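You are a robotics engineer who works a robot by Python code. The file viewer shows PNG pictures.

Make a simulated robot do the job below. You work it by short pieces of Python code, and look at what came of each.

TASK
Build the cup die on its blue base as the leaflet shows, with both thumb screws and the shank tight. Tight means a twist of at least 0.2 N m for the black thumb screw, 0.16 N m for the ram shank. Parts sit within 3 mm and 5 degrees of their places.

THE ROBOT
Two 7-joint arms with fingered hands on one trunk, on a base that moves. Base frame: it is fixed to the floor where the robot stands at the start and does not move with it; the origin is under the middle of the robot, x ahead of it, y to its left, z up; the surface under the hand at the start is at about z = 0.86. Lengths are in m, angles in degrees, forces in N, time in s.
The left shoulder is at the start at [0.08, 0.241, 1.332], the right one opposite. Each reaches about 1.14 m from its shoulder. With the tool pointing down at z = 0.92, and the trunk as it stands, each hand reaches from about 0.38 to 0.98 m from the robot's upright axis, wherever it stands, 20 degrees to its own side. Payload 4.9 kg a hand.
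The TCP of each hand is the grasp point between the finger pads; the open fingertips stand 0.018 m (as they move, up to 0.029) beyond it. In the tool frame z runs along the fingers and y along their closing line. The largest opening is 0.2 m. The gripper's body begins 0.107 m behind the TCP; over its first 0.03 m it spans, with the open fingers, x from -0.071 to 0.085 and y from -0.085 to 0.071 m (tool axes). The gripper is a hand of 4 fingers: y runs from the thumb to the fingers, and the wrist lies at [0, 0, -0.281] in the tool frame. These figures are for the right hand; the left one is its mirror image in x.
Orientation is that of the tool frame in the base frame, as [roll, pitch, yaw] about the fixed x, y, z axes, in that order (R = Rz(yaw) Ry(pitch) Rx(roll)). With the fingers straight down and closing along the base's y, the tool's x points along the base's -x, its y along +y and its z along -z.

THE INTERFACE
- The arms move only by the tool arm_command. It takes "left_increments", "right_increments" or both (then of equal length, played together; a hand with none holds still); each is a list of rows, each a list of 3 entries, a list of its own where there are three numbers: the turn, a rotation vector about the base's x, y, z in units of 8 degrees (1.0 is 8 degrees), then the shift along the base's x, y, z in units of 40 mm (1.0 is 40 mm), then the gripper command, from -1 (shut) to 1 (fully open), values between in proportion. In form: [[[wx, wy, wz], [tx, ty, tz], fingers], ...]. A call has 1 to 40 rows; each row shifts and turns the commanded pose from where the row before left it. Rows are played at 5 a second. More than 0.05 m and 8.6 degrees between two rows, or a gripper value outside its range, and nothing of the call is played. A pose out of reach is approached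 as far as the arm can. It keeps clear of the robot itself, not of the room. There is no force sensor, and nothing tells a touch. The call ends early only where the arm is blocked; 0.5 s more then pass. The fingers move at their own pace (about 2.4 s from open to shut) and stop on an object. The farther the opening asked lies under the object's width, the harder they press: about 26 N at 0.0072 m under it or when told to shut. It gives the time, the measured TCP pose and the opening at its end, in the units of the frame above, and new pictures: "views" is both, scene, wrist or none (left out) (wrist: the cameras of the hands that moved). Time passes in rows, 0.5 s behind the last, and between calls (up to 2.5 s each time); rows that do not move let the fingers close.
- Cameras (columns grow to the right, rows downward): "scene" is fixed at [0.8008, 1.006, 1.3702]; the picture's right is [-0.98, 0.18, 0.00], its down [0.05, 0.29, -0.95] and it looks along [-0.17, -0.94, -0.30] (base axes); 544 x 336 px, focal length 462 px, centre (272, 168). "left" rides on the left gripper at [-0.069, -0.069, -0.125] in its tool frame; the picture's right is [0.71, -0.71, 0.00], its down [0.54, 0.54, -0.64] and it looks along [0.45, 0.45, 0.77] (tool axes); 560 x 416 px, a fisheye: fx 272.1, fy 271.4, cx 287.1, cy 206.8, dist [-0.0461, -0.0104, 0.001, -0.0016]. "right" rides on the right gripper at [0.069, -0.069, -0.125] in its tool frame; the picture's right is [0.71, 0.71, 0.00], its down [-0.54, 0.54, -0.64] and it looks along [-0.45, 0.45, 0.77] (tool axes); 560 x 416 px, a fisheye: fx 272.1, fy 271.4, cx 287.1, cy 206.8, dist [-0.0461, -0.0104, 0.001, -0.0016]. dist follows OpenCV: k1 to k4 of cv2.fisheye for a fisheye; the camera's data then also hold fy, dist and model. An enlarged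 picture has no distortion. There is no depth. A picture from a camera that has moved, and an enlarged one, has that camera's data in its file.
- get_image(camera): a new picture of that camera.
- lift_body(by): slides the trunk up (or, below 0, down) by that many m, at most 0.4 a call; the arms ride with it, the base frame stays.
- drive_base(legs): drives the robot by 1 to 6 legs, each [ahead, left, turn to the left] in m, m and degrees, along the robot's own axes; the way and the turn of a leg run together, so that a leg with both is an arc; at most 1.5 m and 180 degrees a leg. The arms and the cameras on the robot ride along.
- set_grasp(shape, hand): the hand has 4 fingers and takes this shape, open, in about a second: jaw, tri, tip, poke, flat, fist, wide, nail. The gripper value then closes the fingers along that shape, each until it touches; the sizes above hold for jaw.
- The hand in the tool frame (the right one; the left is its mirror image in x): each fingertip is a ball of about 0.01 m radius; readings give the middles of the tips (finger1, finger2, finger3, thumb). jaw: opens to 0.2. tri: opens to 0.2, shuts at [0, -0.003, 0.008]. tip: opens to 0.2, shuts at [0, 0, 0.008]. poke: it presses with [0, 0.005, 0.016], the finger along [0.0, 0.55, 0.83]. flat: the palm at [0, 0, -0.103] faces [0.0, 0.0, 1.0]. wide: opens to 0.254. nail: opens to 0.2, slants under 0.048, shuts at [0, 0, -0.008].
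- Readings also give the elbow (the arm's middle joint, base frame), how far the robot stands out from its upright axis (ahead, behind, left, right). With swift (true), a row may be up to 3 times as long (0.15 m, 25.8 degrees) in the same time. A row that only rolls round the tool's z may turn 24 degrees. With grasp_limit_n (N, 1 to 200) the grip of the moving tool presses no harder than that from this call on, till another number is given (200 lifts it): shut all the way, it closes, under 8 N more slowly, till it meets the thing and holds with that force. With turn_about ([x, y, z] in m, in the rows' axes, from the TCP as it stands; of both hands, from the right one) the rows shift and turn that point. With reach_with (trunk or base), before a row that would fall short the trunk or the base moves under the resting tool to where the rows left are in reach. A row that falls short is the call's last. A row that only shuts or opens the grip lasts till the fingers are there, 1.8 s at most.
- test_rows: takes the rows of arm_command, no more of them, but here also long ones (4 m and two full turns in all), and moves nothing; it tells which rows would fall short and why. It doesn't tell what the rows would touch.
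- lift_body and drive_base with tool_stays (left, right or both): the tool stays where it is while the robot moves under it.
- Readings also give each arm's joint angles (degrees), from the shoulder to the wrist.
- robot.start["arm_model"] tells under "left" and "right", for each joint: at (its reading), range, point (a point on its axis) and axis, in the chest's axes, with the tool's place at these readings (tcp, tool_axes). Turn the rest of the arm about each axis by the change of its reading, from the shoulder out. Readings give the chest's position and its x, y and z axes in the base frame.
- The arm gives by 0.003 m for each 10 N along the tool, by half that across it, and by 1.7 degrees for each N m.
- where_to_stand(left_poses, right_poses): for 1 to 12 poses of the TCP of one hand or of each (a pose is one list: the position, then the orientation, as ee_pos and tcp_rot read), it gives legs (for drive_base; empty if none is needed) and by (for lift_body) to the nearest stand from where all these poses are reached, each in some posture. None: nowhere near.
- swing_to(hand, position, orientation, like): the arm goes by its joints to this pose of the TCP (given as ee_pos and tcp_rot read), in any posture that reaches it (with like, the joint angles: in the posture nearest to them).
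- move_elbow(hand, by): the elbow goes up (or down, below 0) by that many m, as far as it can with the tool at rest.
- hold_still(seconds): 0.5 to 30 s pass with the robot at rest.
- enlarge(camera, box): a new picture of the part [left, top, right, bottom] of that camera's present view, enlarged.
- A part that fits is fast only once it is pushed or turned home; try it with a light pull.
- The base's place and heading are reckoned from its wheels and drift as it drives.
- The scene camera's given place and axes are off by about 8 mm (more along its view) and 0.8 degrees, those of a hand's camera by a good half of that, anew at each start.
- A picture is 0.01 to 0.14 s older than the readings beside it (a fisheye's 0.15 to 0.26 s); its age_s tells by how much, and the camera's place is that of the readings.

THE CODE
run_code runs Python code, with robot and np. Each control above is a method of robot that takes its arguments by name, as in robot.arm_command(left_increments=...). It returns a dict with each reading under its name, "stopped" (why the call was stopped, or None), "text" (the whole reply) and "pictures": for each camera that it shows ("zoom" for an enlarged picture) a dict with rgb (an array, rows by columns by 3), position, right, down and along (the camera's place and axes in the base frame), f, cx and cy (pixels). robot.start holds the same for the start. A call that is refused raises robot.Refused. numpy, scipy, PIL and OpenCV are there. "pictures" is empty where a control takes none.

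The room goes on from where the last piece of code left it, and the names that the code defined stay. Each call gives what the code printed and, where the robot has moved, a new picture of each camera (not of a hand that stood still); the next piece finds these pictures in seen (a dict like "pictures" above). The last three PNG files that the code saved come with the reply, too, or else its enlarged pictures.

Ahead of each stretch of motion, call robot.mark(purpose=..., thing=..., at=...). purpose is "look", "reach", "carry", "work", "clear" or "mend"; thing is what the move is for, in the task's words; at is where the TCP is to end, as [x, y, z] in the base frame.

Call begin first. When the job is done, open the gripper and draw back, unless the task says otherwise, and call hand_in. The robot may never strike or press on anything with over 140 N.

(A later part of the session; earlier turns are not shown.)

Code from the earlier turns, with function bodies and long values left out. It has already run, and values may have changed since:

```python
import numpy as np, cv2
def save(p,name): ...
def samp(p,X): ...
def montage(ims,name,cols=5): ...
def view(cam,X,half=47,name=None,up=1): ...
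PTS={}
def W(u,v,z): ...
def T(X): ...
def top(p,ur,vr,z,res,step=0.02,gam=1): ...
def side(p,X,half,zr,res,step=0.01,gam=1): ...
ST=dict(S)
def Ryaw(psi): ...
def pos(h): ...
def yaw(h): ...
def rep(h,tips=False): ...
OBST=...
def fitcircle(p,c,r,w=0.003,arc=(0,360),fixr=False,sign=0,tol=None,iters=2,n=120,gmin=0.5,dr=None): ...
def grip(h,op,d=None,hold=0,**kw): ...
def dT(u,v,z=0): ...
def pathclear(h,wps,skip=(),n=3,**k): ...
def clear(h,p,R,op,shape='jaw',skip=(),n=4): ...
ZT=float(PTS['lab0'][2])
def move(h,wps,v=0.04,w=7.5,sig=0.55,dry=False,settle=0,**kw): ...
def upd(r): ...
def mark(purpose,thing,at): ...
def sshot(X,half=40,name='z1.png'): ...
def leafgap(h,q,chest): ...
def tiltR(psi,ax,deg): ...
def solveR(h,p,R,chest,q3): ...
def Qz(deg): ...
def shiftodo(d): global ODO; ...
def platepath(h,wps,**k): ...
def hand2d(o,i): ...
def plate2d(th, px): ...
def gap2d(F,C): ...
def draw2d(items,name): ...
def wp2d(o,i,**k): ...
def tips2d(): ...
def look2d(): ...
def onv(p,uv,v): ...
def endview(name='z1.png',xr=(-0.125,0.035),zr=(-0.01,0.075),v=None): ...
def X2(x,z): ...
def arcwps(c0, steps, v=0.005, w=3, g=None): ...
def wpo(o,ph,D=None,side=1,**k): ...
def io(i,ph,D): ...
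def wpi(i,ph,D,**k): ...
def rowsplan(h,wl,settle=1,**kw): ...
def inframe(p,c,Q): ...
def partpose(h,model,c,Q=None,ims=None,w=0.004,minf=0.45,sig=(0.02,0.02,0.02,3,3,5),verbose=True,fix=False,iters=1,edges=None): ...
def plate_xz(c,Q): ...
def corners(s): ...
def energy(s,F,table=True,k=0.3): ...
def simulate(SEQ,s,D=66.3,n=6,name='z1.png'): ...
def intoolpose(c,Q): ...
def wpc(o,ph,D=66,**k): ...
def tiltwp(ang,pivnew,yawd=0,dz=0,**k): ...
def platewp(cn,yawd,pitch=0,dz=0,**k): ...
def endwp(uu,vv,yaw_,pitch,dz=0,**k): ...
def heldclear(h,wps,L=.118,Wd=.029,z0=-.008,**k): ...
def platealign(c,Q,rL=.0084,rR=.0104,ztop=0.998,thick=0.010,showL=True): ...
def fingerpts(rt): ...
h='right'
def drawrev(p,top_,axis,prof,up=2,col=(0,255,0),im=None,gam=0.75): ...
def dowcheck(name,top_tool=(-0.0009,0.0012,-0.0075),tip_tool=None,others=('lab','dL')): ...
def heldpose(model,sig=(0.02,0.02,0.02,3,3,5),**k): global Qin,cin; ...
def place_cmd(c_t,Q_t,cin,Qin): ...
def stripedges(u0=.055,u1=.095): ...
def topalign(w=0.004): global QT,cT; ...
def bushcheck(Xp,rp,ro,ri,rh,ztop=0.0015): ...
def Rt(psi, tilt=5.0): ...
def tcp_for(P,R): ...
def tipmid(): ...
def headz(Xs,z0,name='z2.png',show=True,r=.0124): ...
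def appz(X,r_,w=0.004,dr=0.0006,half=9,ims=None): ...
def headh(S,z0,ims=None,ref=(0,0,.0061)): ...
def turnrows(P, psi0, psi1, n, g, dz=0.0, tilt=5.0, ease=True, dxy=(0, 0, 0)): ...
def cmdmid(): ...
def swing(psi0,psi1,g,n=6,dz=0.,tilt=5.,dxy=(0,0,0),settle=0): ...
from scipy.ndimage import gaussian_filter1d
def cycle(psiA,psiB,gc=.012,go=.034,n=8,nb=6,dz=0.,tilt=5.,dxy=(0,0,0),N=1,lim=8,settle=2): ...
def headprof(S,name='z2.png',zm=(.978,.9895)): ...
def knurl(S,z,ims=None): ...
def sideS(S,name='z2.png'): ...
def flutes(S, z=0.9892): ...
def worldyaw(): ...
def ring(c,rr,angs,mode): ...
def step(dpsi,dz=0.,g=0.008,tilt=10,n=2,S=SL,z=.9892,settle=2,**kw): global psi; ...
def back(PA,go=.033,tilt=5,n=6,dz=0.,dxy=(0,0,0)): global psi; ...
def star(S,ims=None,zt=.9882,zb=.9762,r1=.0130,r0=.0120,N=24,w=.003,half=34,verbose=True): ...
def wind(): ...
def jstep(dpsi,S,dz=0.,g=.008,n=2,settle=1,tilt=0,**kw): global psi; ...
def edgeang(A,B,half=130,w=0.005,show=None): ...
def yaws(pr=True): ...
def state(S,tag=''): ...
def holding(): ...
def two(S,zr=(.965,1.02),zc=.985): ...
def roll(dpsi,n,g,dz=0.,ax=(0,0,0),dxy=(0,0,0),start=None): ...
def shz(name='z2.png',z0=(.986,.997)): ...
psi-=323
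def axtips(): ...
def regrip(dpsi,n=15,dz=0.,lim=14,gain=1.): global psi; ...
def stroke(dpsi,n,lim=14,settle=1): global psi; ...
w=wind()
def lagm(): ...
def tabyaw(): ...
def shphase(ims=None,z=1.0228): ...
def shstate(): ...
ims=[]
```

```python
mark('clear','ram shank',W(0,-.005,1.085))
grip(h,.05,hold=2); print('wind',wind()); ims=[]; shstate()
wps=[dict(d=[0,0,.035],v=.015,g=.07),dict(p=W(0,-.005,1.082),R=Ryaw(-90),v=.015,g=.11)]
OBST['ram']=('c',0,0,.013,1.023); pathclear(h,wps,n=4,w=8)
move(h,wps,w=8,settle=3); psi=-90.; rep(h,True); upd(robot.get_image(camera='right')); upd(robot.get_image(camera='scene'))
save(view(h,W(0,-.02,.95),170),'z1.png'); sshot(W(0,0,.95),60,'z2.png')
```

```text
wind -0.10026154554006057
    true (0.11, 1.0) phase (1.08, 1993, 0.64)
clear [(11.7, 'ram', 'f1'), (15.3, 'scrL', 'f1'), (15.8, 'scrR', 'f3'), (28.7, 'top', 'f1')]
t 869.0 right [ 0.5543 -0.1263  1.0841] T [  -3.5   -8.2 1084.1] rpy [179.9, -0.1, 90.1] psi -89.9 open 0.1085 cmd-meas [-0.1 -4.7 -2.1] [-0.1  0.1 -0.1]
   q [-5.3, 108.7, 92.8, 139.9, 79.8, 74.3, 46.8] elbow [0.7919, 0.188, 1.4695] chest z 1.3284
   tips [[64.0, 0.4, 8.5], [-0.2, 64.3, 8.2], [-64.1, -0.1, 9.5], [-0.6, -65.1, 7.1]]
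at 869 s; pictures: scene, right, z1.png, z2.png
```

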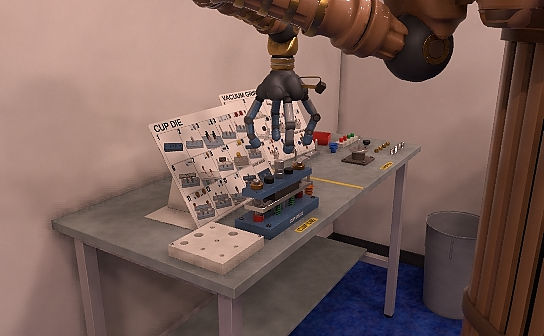

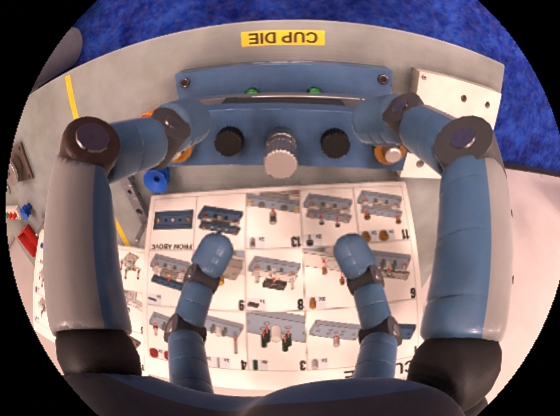

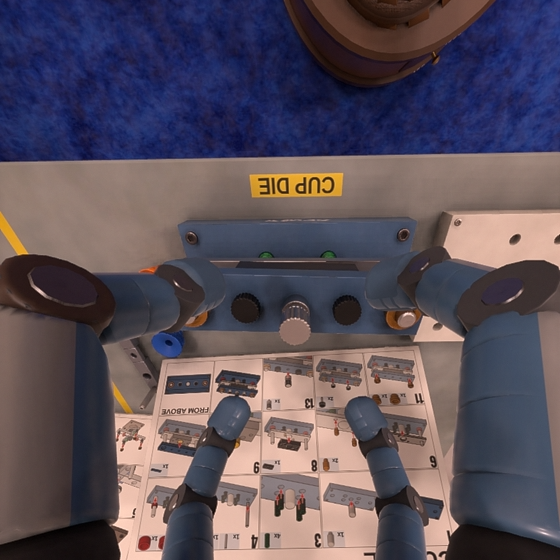

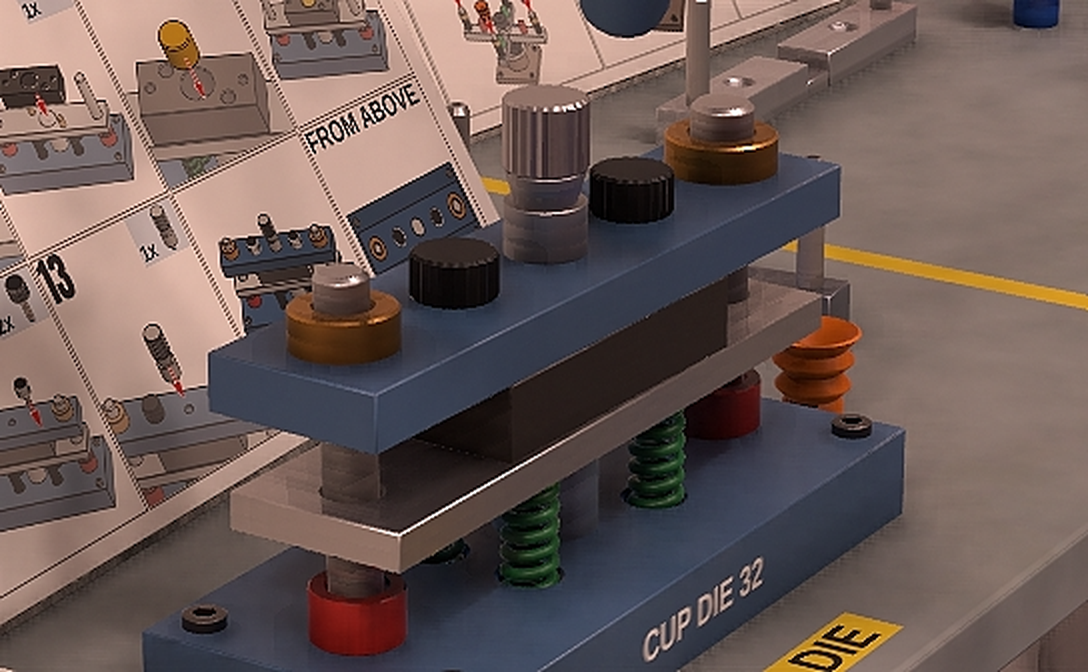

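```python
a=[]
for u_ in (-.1,.1):
    X=W(u_,0,.945); a.append(side(view('scene',X,44),X,0.03,(.88,1.01),0.00014,0.005,0.6))
montage(a,'z1.png')
print({k:(T(v)*1e3).round(1).tolist() for k,v in PTS.items() if abs(T(v)[0])<.14 and abs(T(v)[1])<.12})
p=view(h,W(0,-.02,.95),120)
save(np.vstack([top(p,(-.14,.14),(-.075,-.03),.8904,0.0002,0.01,0.7),top(p,(-.14,.14),(-.04,.04),.9755,0.0002,0.01,0.7)]),'z2.png')
```

```text
{'hC': [0.0, 0.0, 890.4], 'hL': [-100.3, 0.1, 890.3], 'hR': [99.7, 0.1, 890.2], 'sBL': [-36.2, 16.4, 890.3], 'sBR': [35.9, 16.7, 890.3], 'sFL': [-36.2, -16.6, 890.3], 'sFR': [35.7, -16.6, 890.3], 'lab0': [-50.4, -76.0, 860.5], 'lab1': [49.7, -75.9, 860.5], 'lab2': [49.7, -96.0, 860.5], 'lab3': [-50.4, -96.0, 860.5], 'dR': [30.0, -17.0, 934.5], 'dL': [-30.0, 17.0, 934.5]}
at 869 s; pictures: z1.png, z2.png
```

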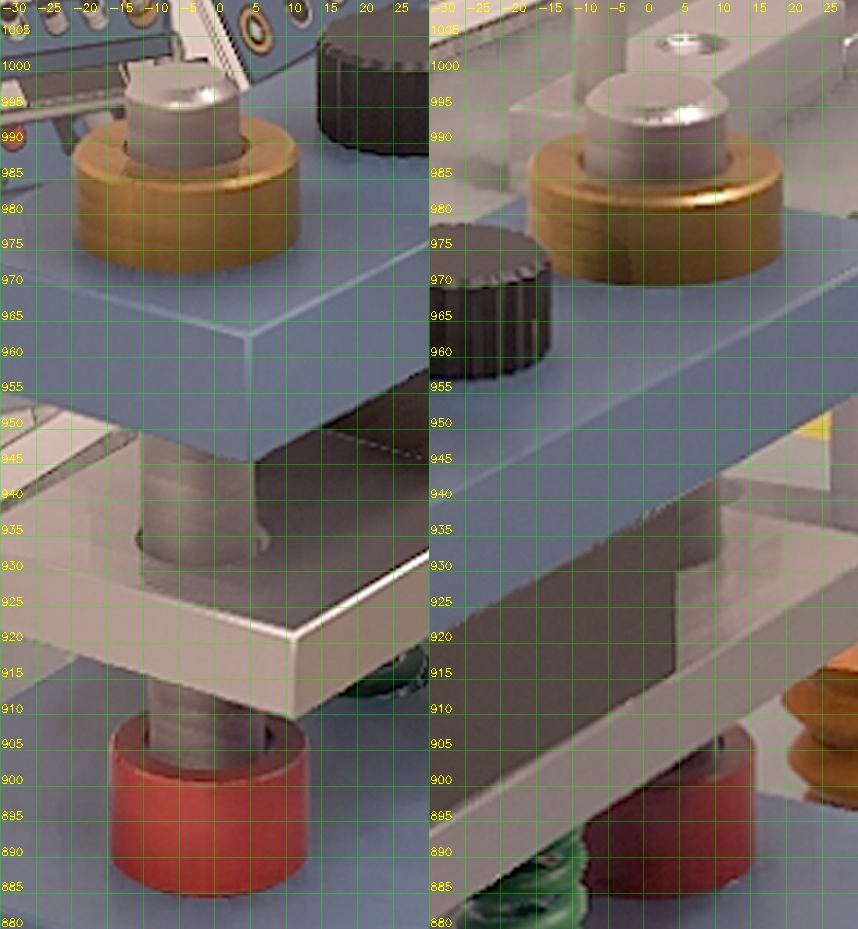

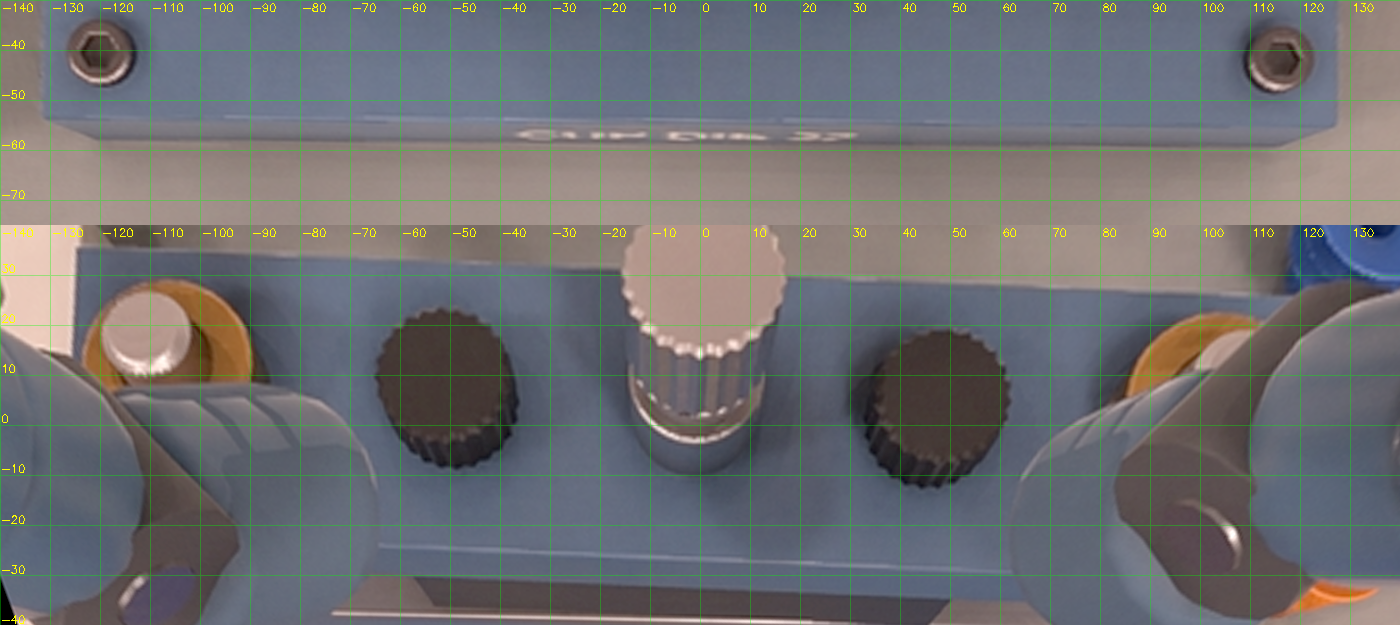

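```python
def latspan(u_,z,key,half=.026):
    X=W(u_,0,z); ps=view('scene',X,18); res=.00006
    im=side(ps,X,half,(z-.0015,z+.0015),res,None).astype(float).mean(0); la=-half+np.arange(len(im))*res
    s=key(im); t=(np.percentile(s,70)+np.percentile(s,8))/2; i=np.where(s>t)[0]
    return la[i[0]]*1e3,la[i[-1]]*1e3
def bushes(pr=True):
    upd(robot.get_image(camera='scene'))
    k=lambda im:(im[:,0]-im[:,2])/(im.sum(1)+1); kr=lambda im:(im[:,0]-im[:,1])/(im.sum(1)+1)
    L=latspan(-.1,.981,k); R=latspan(.1,.9825,k); C=latspan(-.1,.896,kr)
    if pr: print('left bush %.1f..%.1f c %.2f | collar c %.2f | right bush %.1f..%.1f c %.2f'%(L[0],L[1],np.mean(L),np.mean(C),R[0],R[1],np.mean(R)))
    return np.mean(L),np.mean(R)
def plateyaw():
    upd(robot.get_image(camera=h))
    a,l=edgeang(W(-.10,-.0545,ZT),W(.10,-.0545,ZT),130,w=.003); t,l3=edgeang(W(-.15,-.11,ZT),W(.15,-.11,ZT),170,w=.008)
    b,l2=edgeang(W(-.11,.030,.9755),W(.09,.030,.9755),130,w=.007)
    vm=lambda l:float(np.interp(0,[T(l['A'])[0],T(l['B'])[0]],[T(l['A'])[1],T(l['B'])[1]]))*1e3
    print('base %.2f (%.2f) table %.2f (%.2f) plate %.2f (%.2f) -> plate vs base %.2f | v: base front %.1f table %.1f plate back %.1f'%(a,l['frac'],t,l3['frac'],b,l2['frac'],b-a,vm(l),vm(l3),vm(l2)))
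    return b-a,vm(l2)
bushes(); plateyaw()
psiN=-82.3; pN=W(-.001,.002,.9745)
for ps_ in (psiN,-76,-71): print(ps_,clear(h,pN,Ryaw(ps_),.14,'jaw',n=5))
```

```text
left bush -19.4..11.4 c -4.01 | collar c -0.80 | right bush -15.9..18.9 c 1.51
base -0.38 (1.00) table -0.38 (1.00) plate -2.38 (0.83) -> plate vs base -2.00 | v: base front -54.7 table -109.5 plate back 30.4
-82.3 [(7.5, 'top', 'th'), (11.4, 'block', 'th'), (25.8, 'scrR', 'th'), (26.7, 'strip', 'th'), (30.3, 'scrL', 'f2')]
-76 [(0.3, 'top', 'th'), (6.9, 'block', 'th'), (21.0, 'scrR', 'th'), (22.4, 'bushR', 'th'), (23.6, 'strip', 'th')]
-71 [(-5.8, 'top', 'th'), (5.4, 'block', 'th'), (14.9, 'bushR', 'th'), (17.5, 'scrR', 'th'), (19.3, 'bushL', 'f2')]
at 869 s; pictures: 2602_zoom.png, 2603_zoom.png, 2604_zoom.png
```

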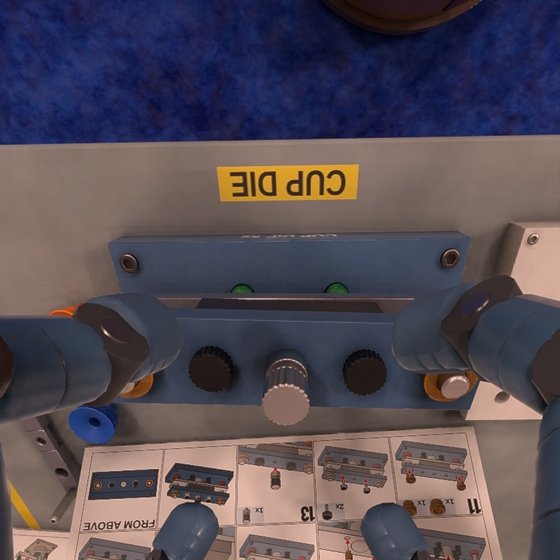

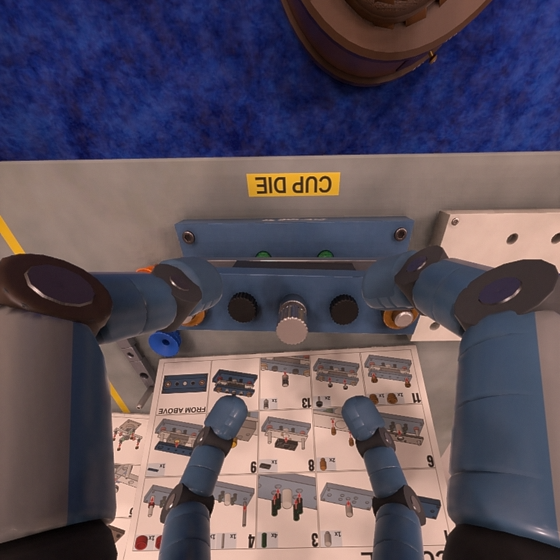

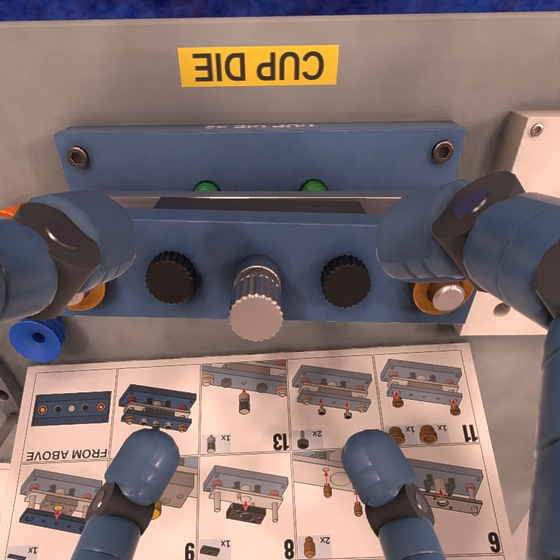

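```python
mark('mend','top plate',pN)
psi=-84.; pc_=pN+np.array([0.0005,-.003,-.0035])
wps=[dict(p=np.r_[pc_[:2],1.03],R=Ryaw(psi),g=.14,v=.02),dict(p=pc_,v=.015)]
assert pathclear(h,wps,n=4)>5
move(h,wps,settle=2); rep(h,True); bushes(); plateyaw()
save(top(view(h,W(0,0,.97),150),(-.13,.13),(-.08,.08),.9755,0.00025,0.01,0.7),'z1.png'); sshot(W(0,0,.95),70,'z2.png')
```

```text
clear [(6.9, 'top', 'th'), (9.8, 'block', 'th'), (23.4, 'strip', 'th'), (25.4, 'scrR', 'th')]
t 871.1 right [ 0.5592 -0.1335  0.973 ] T [-1.60e+00  4.00e-01  9.73e+02] rpy [-179.8, -0.3, 96.0] psi -84.0 open 0.1396 cmd-meas [ 1.3 -4.6 -2. ] [-0.28 -0.23 -0.  ]
   q [-0.8, 100.7, 108.2, 137.6, 95.9, 70.0, 37.7] elbow [0.806, 0.1584, 1.3987] chest z 1.3284
   tips [[79.5, 0.2, 8.5], [-0.5, 80.6, 8.0], [-80.2, 0.3, 8.3], [0.1, -79.0, 8.2]]
left bush -19.4..11.5 c -3.95 | collar c -0.83 | right bush -6.3..19.1 c 6.37
base -0.30 (0.93) table -0.29 (1.00) plate -2.37 (0.82) -> plate vs base -2.07 | v: base front -55.4 table -110.0 plate back 29.3
at 871 s; pictures: scene, right, z1.png, z2.png
```

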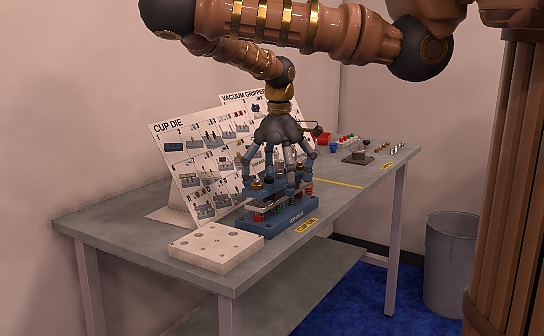

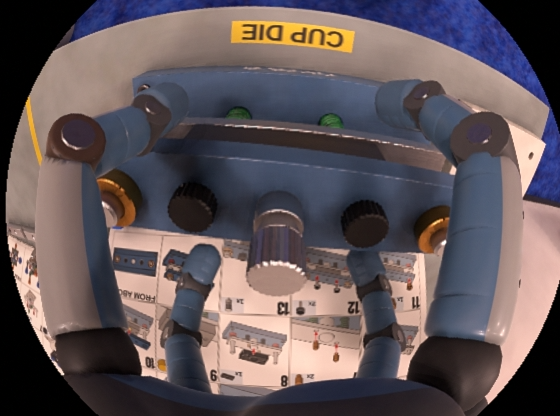

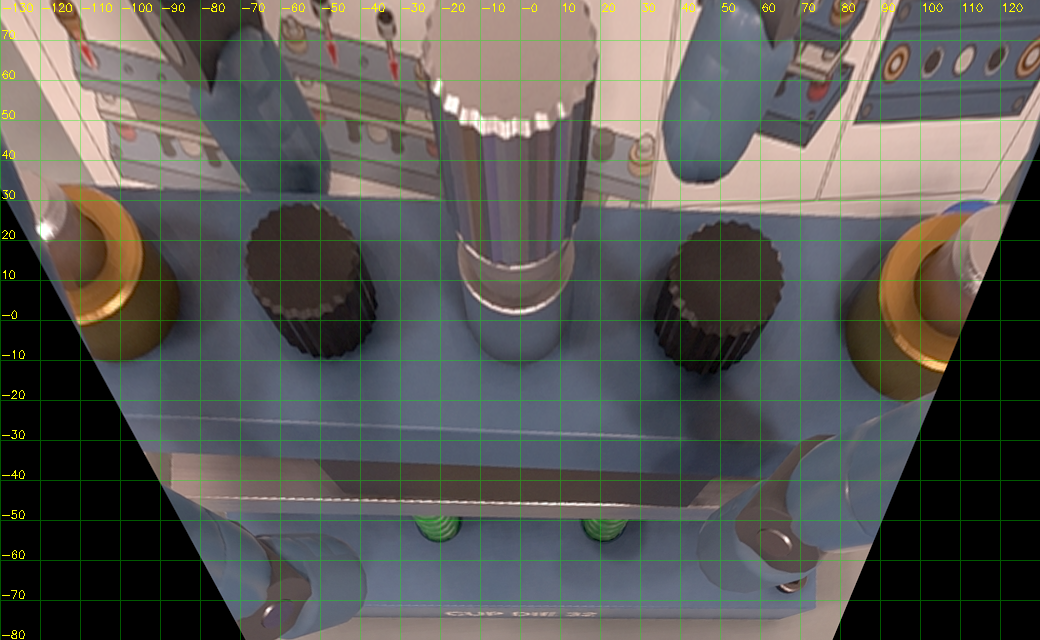

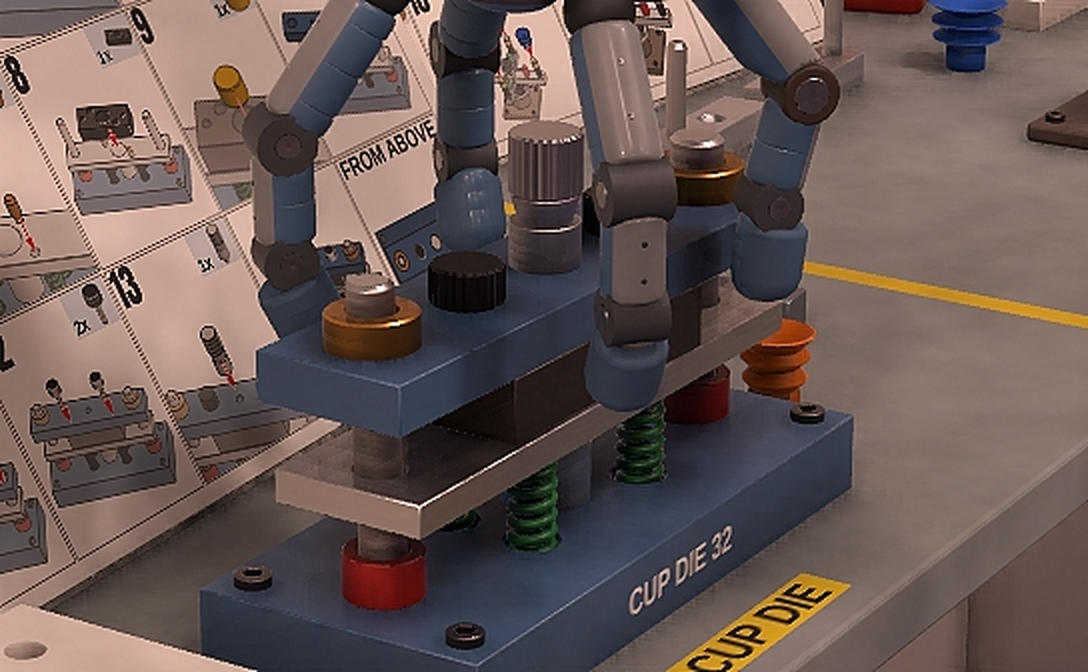

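```python
def nud(dpsi,dv=0.,du=0.,n=1):
    global psi
    rowsplan(h,roll(dpsi,n,.14,0,dxy=dT(du,dv,0)),settle=2); psi+=dpsi
    print('psi',psi,'tcp',(T(pos(h))*1e3).round(1),'tips',(np.array(ST['right_fingertips'])[[1,3]]*1e3).round(1).tolist()); L,R=bushes(); y,vb=plateyaw(); return L,y
L,y=nud(7.5,-.002,n=3)
for k in range(3):
    if y>-0.6 or L>-1.7: break
    L,y=nud(1.2)
sshot(W(0,0,.95),70,'z2.png')
```

```text
psi -76.5 tcp [ -1.4  -1.1 973.9] tips [[-0.5, 80.6, 8.0], [0.1, -79.0, 8.2]]
left bush -19.3..11.6 c -3.89 | collar c -0.77 | right bush -26.0..18.3 c -3.86
base -0.36 (0.87) table -0.35 (1.00) plate -2.48 (0.82) -> plate vs base -2.12 | v: base front -55.2 table -110.2 plate back 30.9
psi -75.3 tcp [ -1.3  -1.1 974.1] tips [[-1.5, 80.1, 7.6], [0.1, -79.0, 8.2]]
left bush -19.3..11.6 c -3.86 | collar c -0.80 | right bush -26.0..18.2 c -3.92
base 0.07 (0.86) table 0.06 (1.00) plate -1.93 (0.83) -> plate vs base -2.01 | v: base front -55.1 table -110.0 plate back 30.5
psi -74.1 tcp [-9.000e-01 -3.000e-01  9.731e+02] tips [[0.0, 80.5, 7.7], [0.1, -79.0, 8.2]]
left bush -19.2..11.7 c -3.77 | collar c -0.74 | right bush -26.0..16.4 c -4.79
base -0.26 (0.88) table -0.26 (0.98) plate -2.22 (0.84) -> plate vs base -1.96 | v: base front -54.9 table -109.8 plate back 30.6
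psi -72.89999999999999 tcp [-6.000e-01 -2.000e-01  9.733e+02] tips [[0.0, 80.5, 7.7], [0.1, -79.8, 7.7]]
left bush -19.0..11.9 c -3.53 | collar c -0.77 | right bush -26.0..25.4 c -0.29
base -0.35 (0.86) table -0.37 (0.98) plate -2.18 (0.77) -> plate vs base -1.83 | v: base front -55.2 table -110.1 plate back 30.3
at 874 s; pictures: scene, right, z2.png
```

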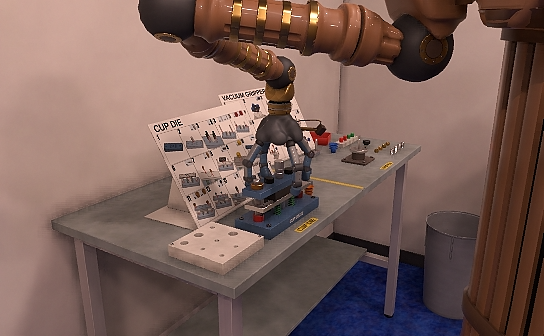

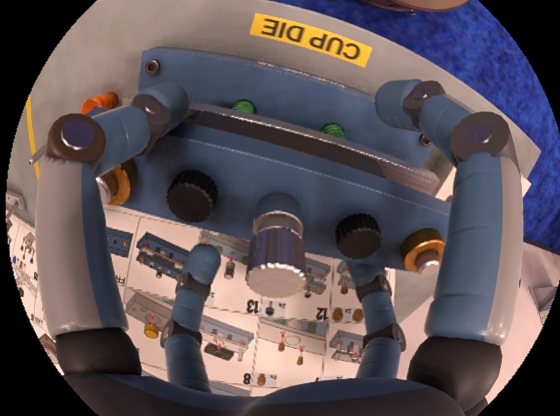

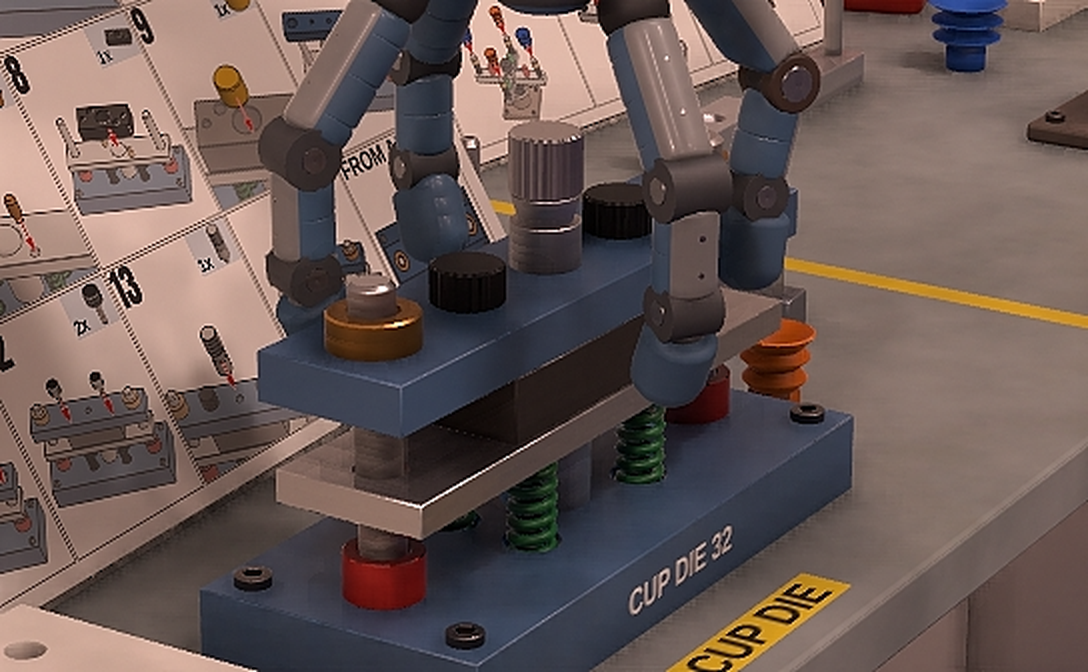

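```python
for k in range(4):
    L,y=nud(1.2 if y<-1.0 else 0.7)
    if y>-0.45 or L>-1.4: break
sshot(W(0,0,.95),70,'z2.png')
```

```text
psi -71.69999999999999 tcp [-6.000e-01 -4.000e-01  9.735e+02] tips [[0.0, 80.5, 7.7], [0.1, -79.8, 7.7]]
left bush -18.2..12.8 c -2.72 | collar c -0.80 | right bush -26.0..25.4 c -0.29
base -0.11 (0.85) table -0.10 (0.98) plate -1.49 (0.76) -> plate vs base -1.38 | v: base front -55.2 table -110.1 plate back 30.2
psi -70.49999999999999 tcp [-5.000e-01 -7.000e-01  9.735e+02] tips [[-0.9, 80.3, 8.1], [0.1, -79.8, 7.7]]
left bush -17.4..13.5 c -1.97 | collar c -0.71 | right bush -26.0..25.9 c -0.05
base -0.35 (0.84) table -0.28 (0.99) plate -1.11 (0.76) -> plate vs base -0.76 | v: base front -53.8 table -109.8 plate back 30.2
psi -69.79999999999998 tcp [-9.000e-01 -0.000e+00  9.744e+02] tips [[-0.6, 79.1, 7.7], [0.1, -79.8, 7.7]]
left bush -16.5..14.4 c -1.01 | collar c -0.38 | right bush -26.0..25.1 c -0.47
base -0.22 (0.84) table -0.16 (0.99) plate -0.36 (0.74) -> plate vs base -0.15 | v: base front -53.1 table -109.3 plate back 31.7
at 876 s; pictures: scene, z2.png
```

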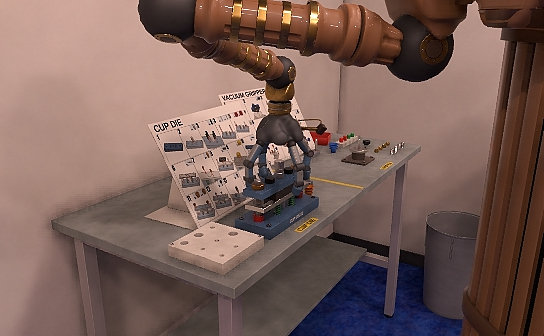

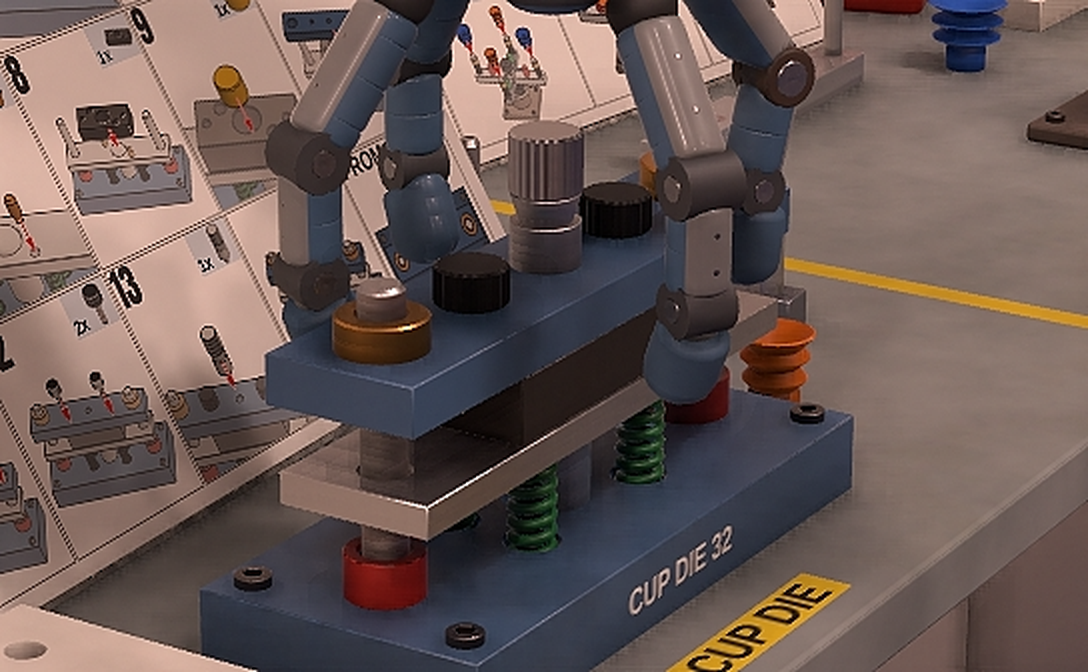

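```python
mark('clear','top plate',W(0,-.01,1.12))
wps=[dict(R=Ryaw(-78),d=[0,0,.001],g=.15,n=2),dict(d=[0,0,.06],R=Ryaw(-86),g=.18,v=.02),dict(p=W(0,-.012,1.12),R=Ryaw(-88.6),g=.2,v=.03)]
pathclear(h,wps,n=4)
move(h,wps,settle=3); psi=-88.6; rep(h,True); bushes(); plateyaw()
a=[]
for u_ in (-.1,.1):
    X=W(u_,0,.945); a.append(side(view('scene',X,44),X,0.03,(.88,1.01),0.00016,0.005,0.6))
montage(a,'z1.png')
p=view(h,W(0,-.02,.95),110)
save(np.vstack([top(p,(-.14,.14),(-.075,-.03),.8904,0.0002,0.01,0.7),top(p,(-.14,.14),(-.04,.04),.9755,0.0002,0.01,0.7)]),'z2.png'); sshot(W(0,0,.95),60,'z3.png')
```

```text
clear [(-4.8, 'top', 'th'), (7.4, 'block', 'th'), (13.9, 'bushR', 'th'), (19.0, 'strip', 'th')]
t 879.1 right [ 0.5493 -0.1222  1.1214] T [  -3.   -14.6 1121.4] rpy [-179.9, 0.0, 91.6] psi -88.4 open 0.2001 cmd-meas [-0.2 -3.9 -1.4] [ 0.  -0.1 -0.2]
   q [-6.8, 107.7, 85.5, 140.0, 75.0, 79.4, 45.7] elbow [0.7916, 0.2018, 1.4705] chest z 1.3305
   tips [[110.4, -0.1, 7.8], [0.7, 110.6, 7.4], [-110.3, -0.3, 7.7], [0.1, -109.6, 8.8]]
left bush -16.7..14.2 c -1.25 | collar c -0.50 | right bush -18.4..16.2 c -1.10
base -0.19 (0.97) table -0.20 (1.00) plate -0.47 (0.86) -> plate vs base -0.28 | v: base front -53.9 table -108.6 plate back 30.9
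at 879 s; pictures: scene, right, z1.png, z2.png, z3.png
```

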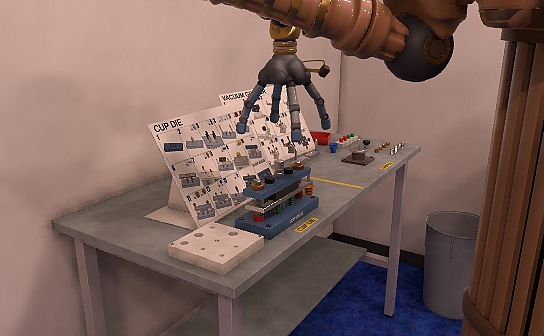

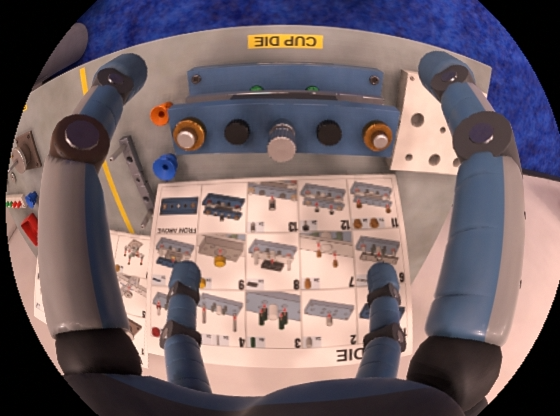

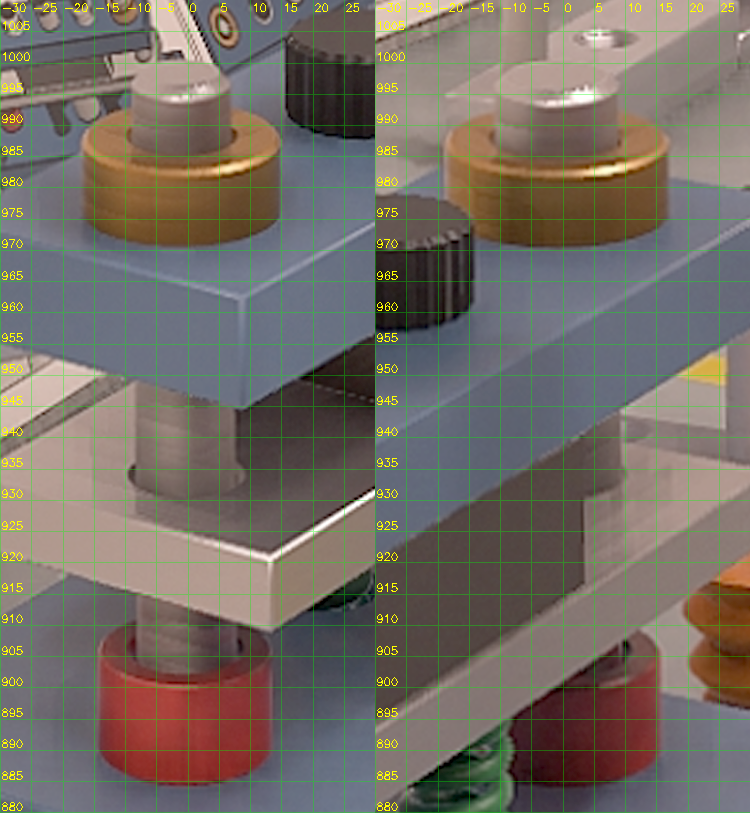

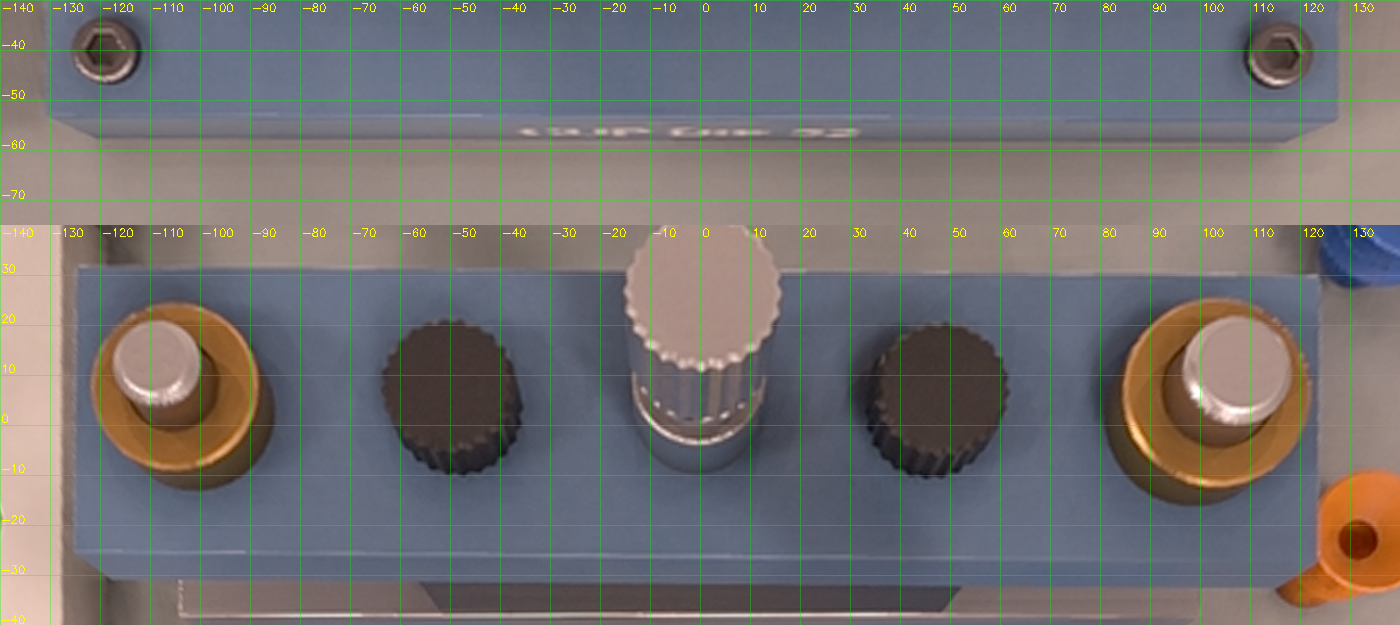

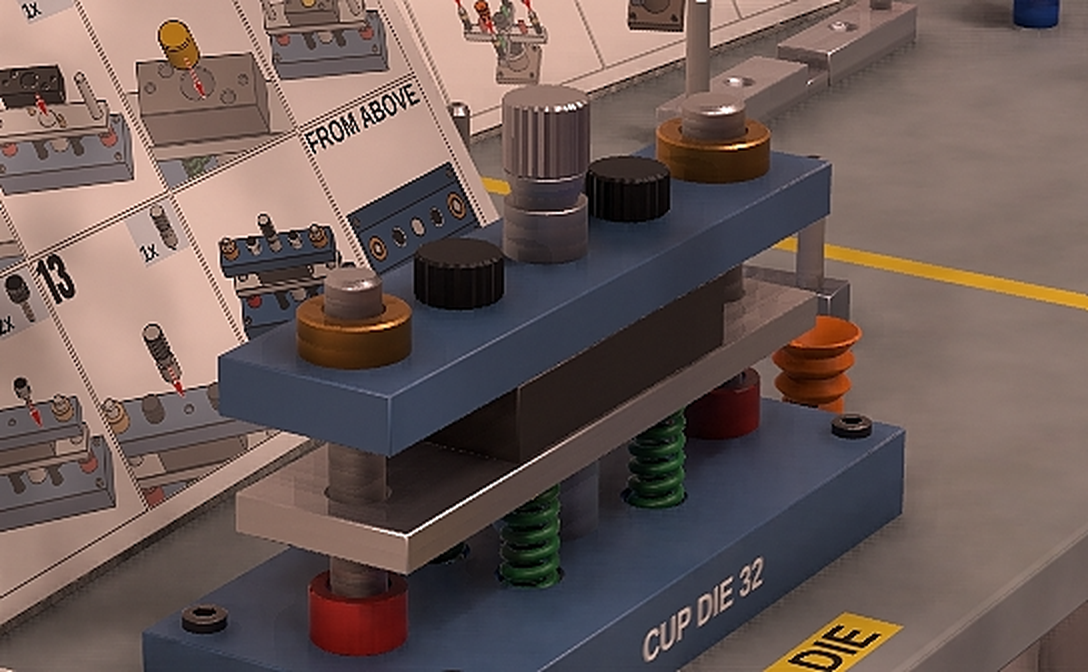

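```python
pE=W(0,-.075,1.16); wps=[dict(p=pE,v=.025)]; move(h,wps,dry=True)
mark('clear','cup die',pE)
move(h,wps,settle=2); rep(h); upd(robot.get_image(camera='scene')); upd(robot.get_image(camera=h)); bushes()
save(view('scene',W(.05,.05,.95),170),'z1.png'); save(view(h,W(0,0,.95),110),'z2.png')
```

```text
5 every row is in reach
t 880.7 right [ 0.5032 -0.0806  1.1623] T [  -1.3  -76.7 1162.3] rpy [-179.9, 0.0, 91.6] psi -88.4 open 0.2001 cmd-meas [ 0.3 -2.1 -2.3] [ 0.  -0.1 -0.2]
   q [-8.0, 107.5, 74.9, 146.7, 67.9, 83.5, 38.4] elbow [0.7924, 0.2124, 1.4771] chest z 1.3306
left bush -16.7..14.1 c -1.28 | collar c -0.50 | right bush -18.4..16.2 c -1.07
at 881 s; pictures: scene, right, z1.png, z2.png
```

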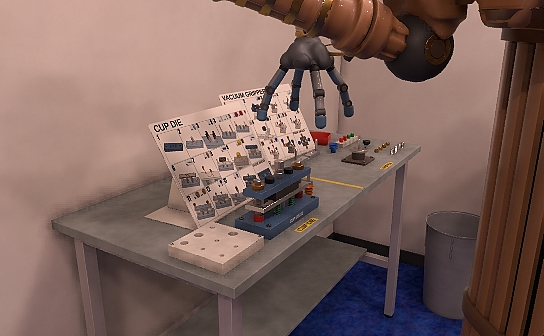

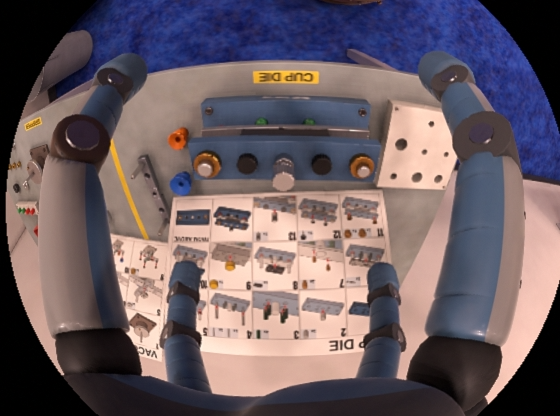

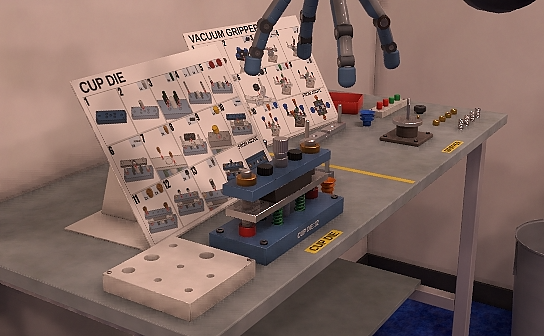

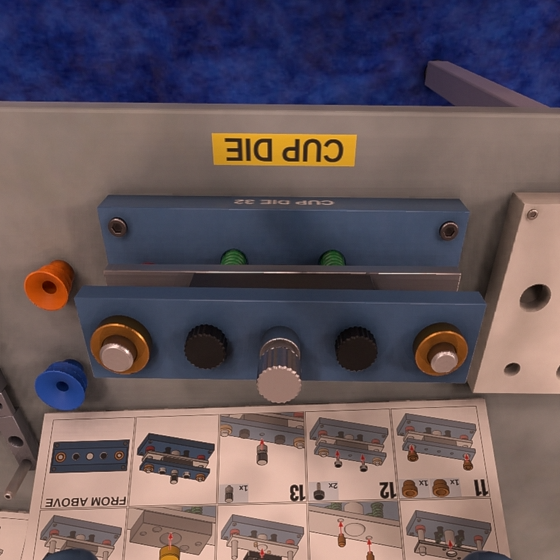

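Request:
hand_in()

```text
Handed in.
```

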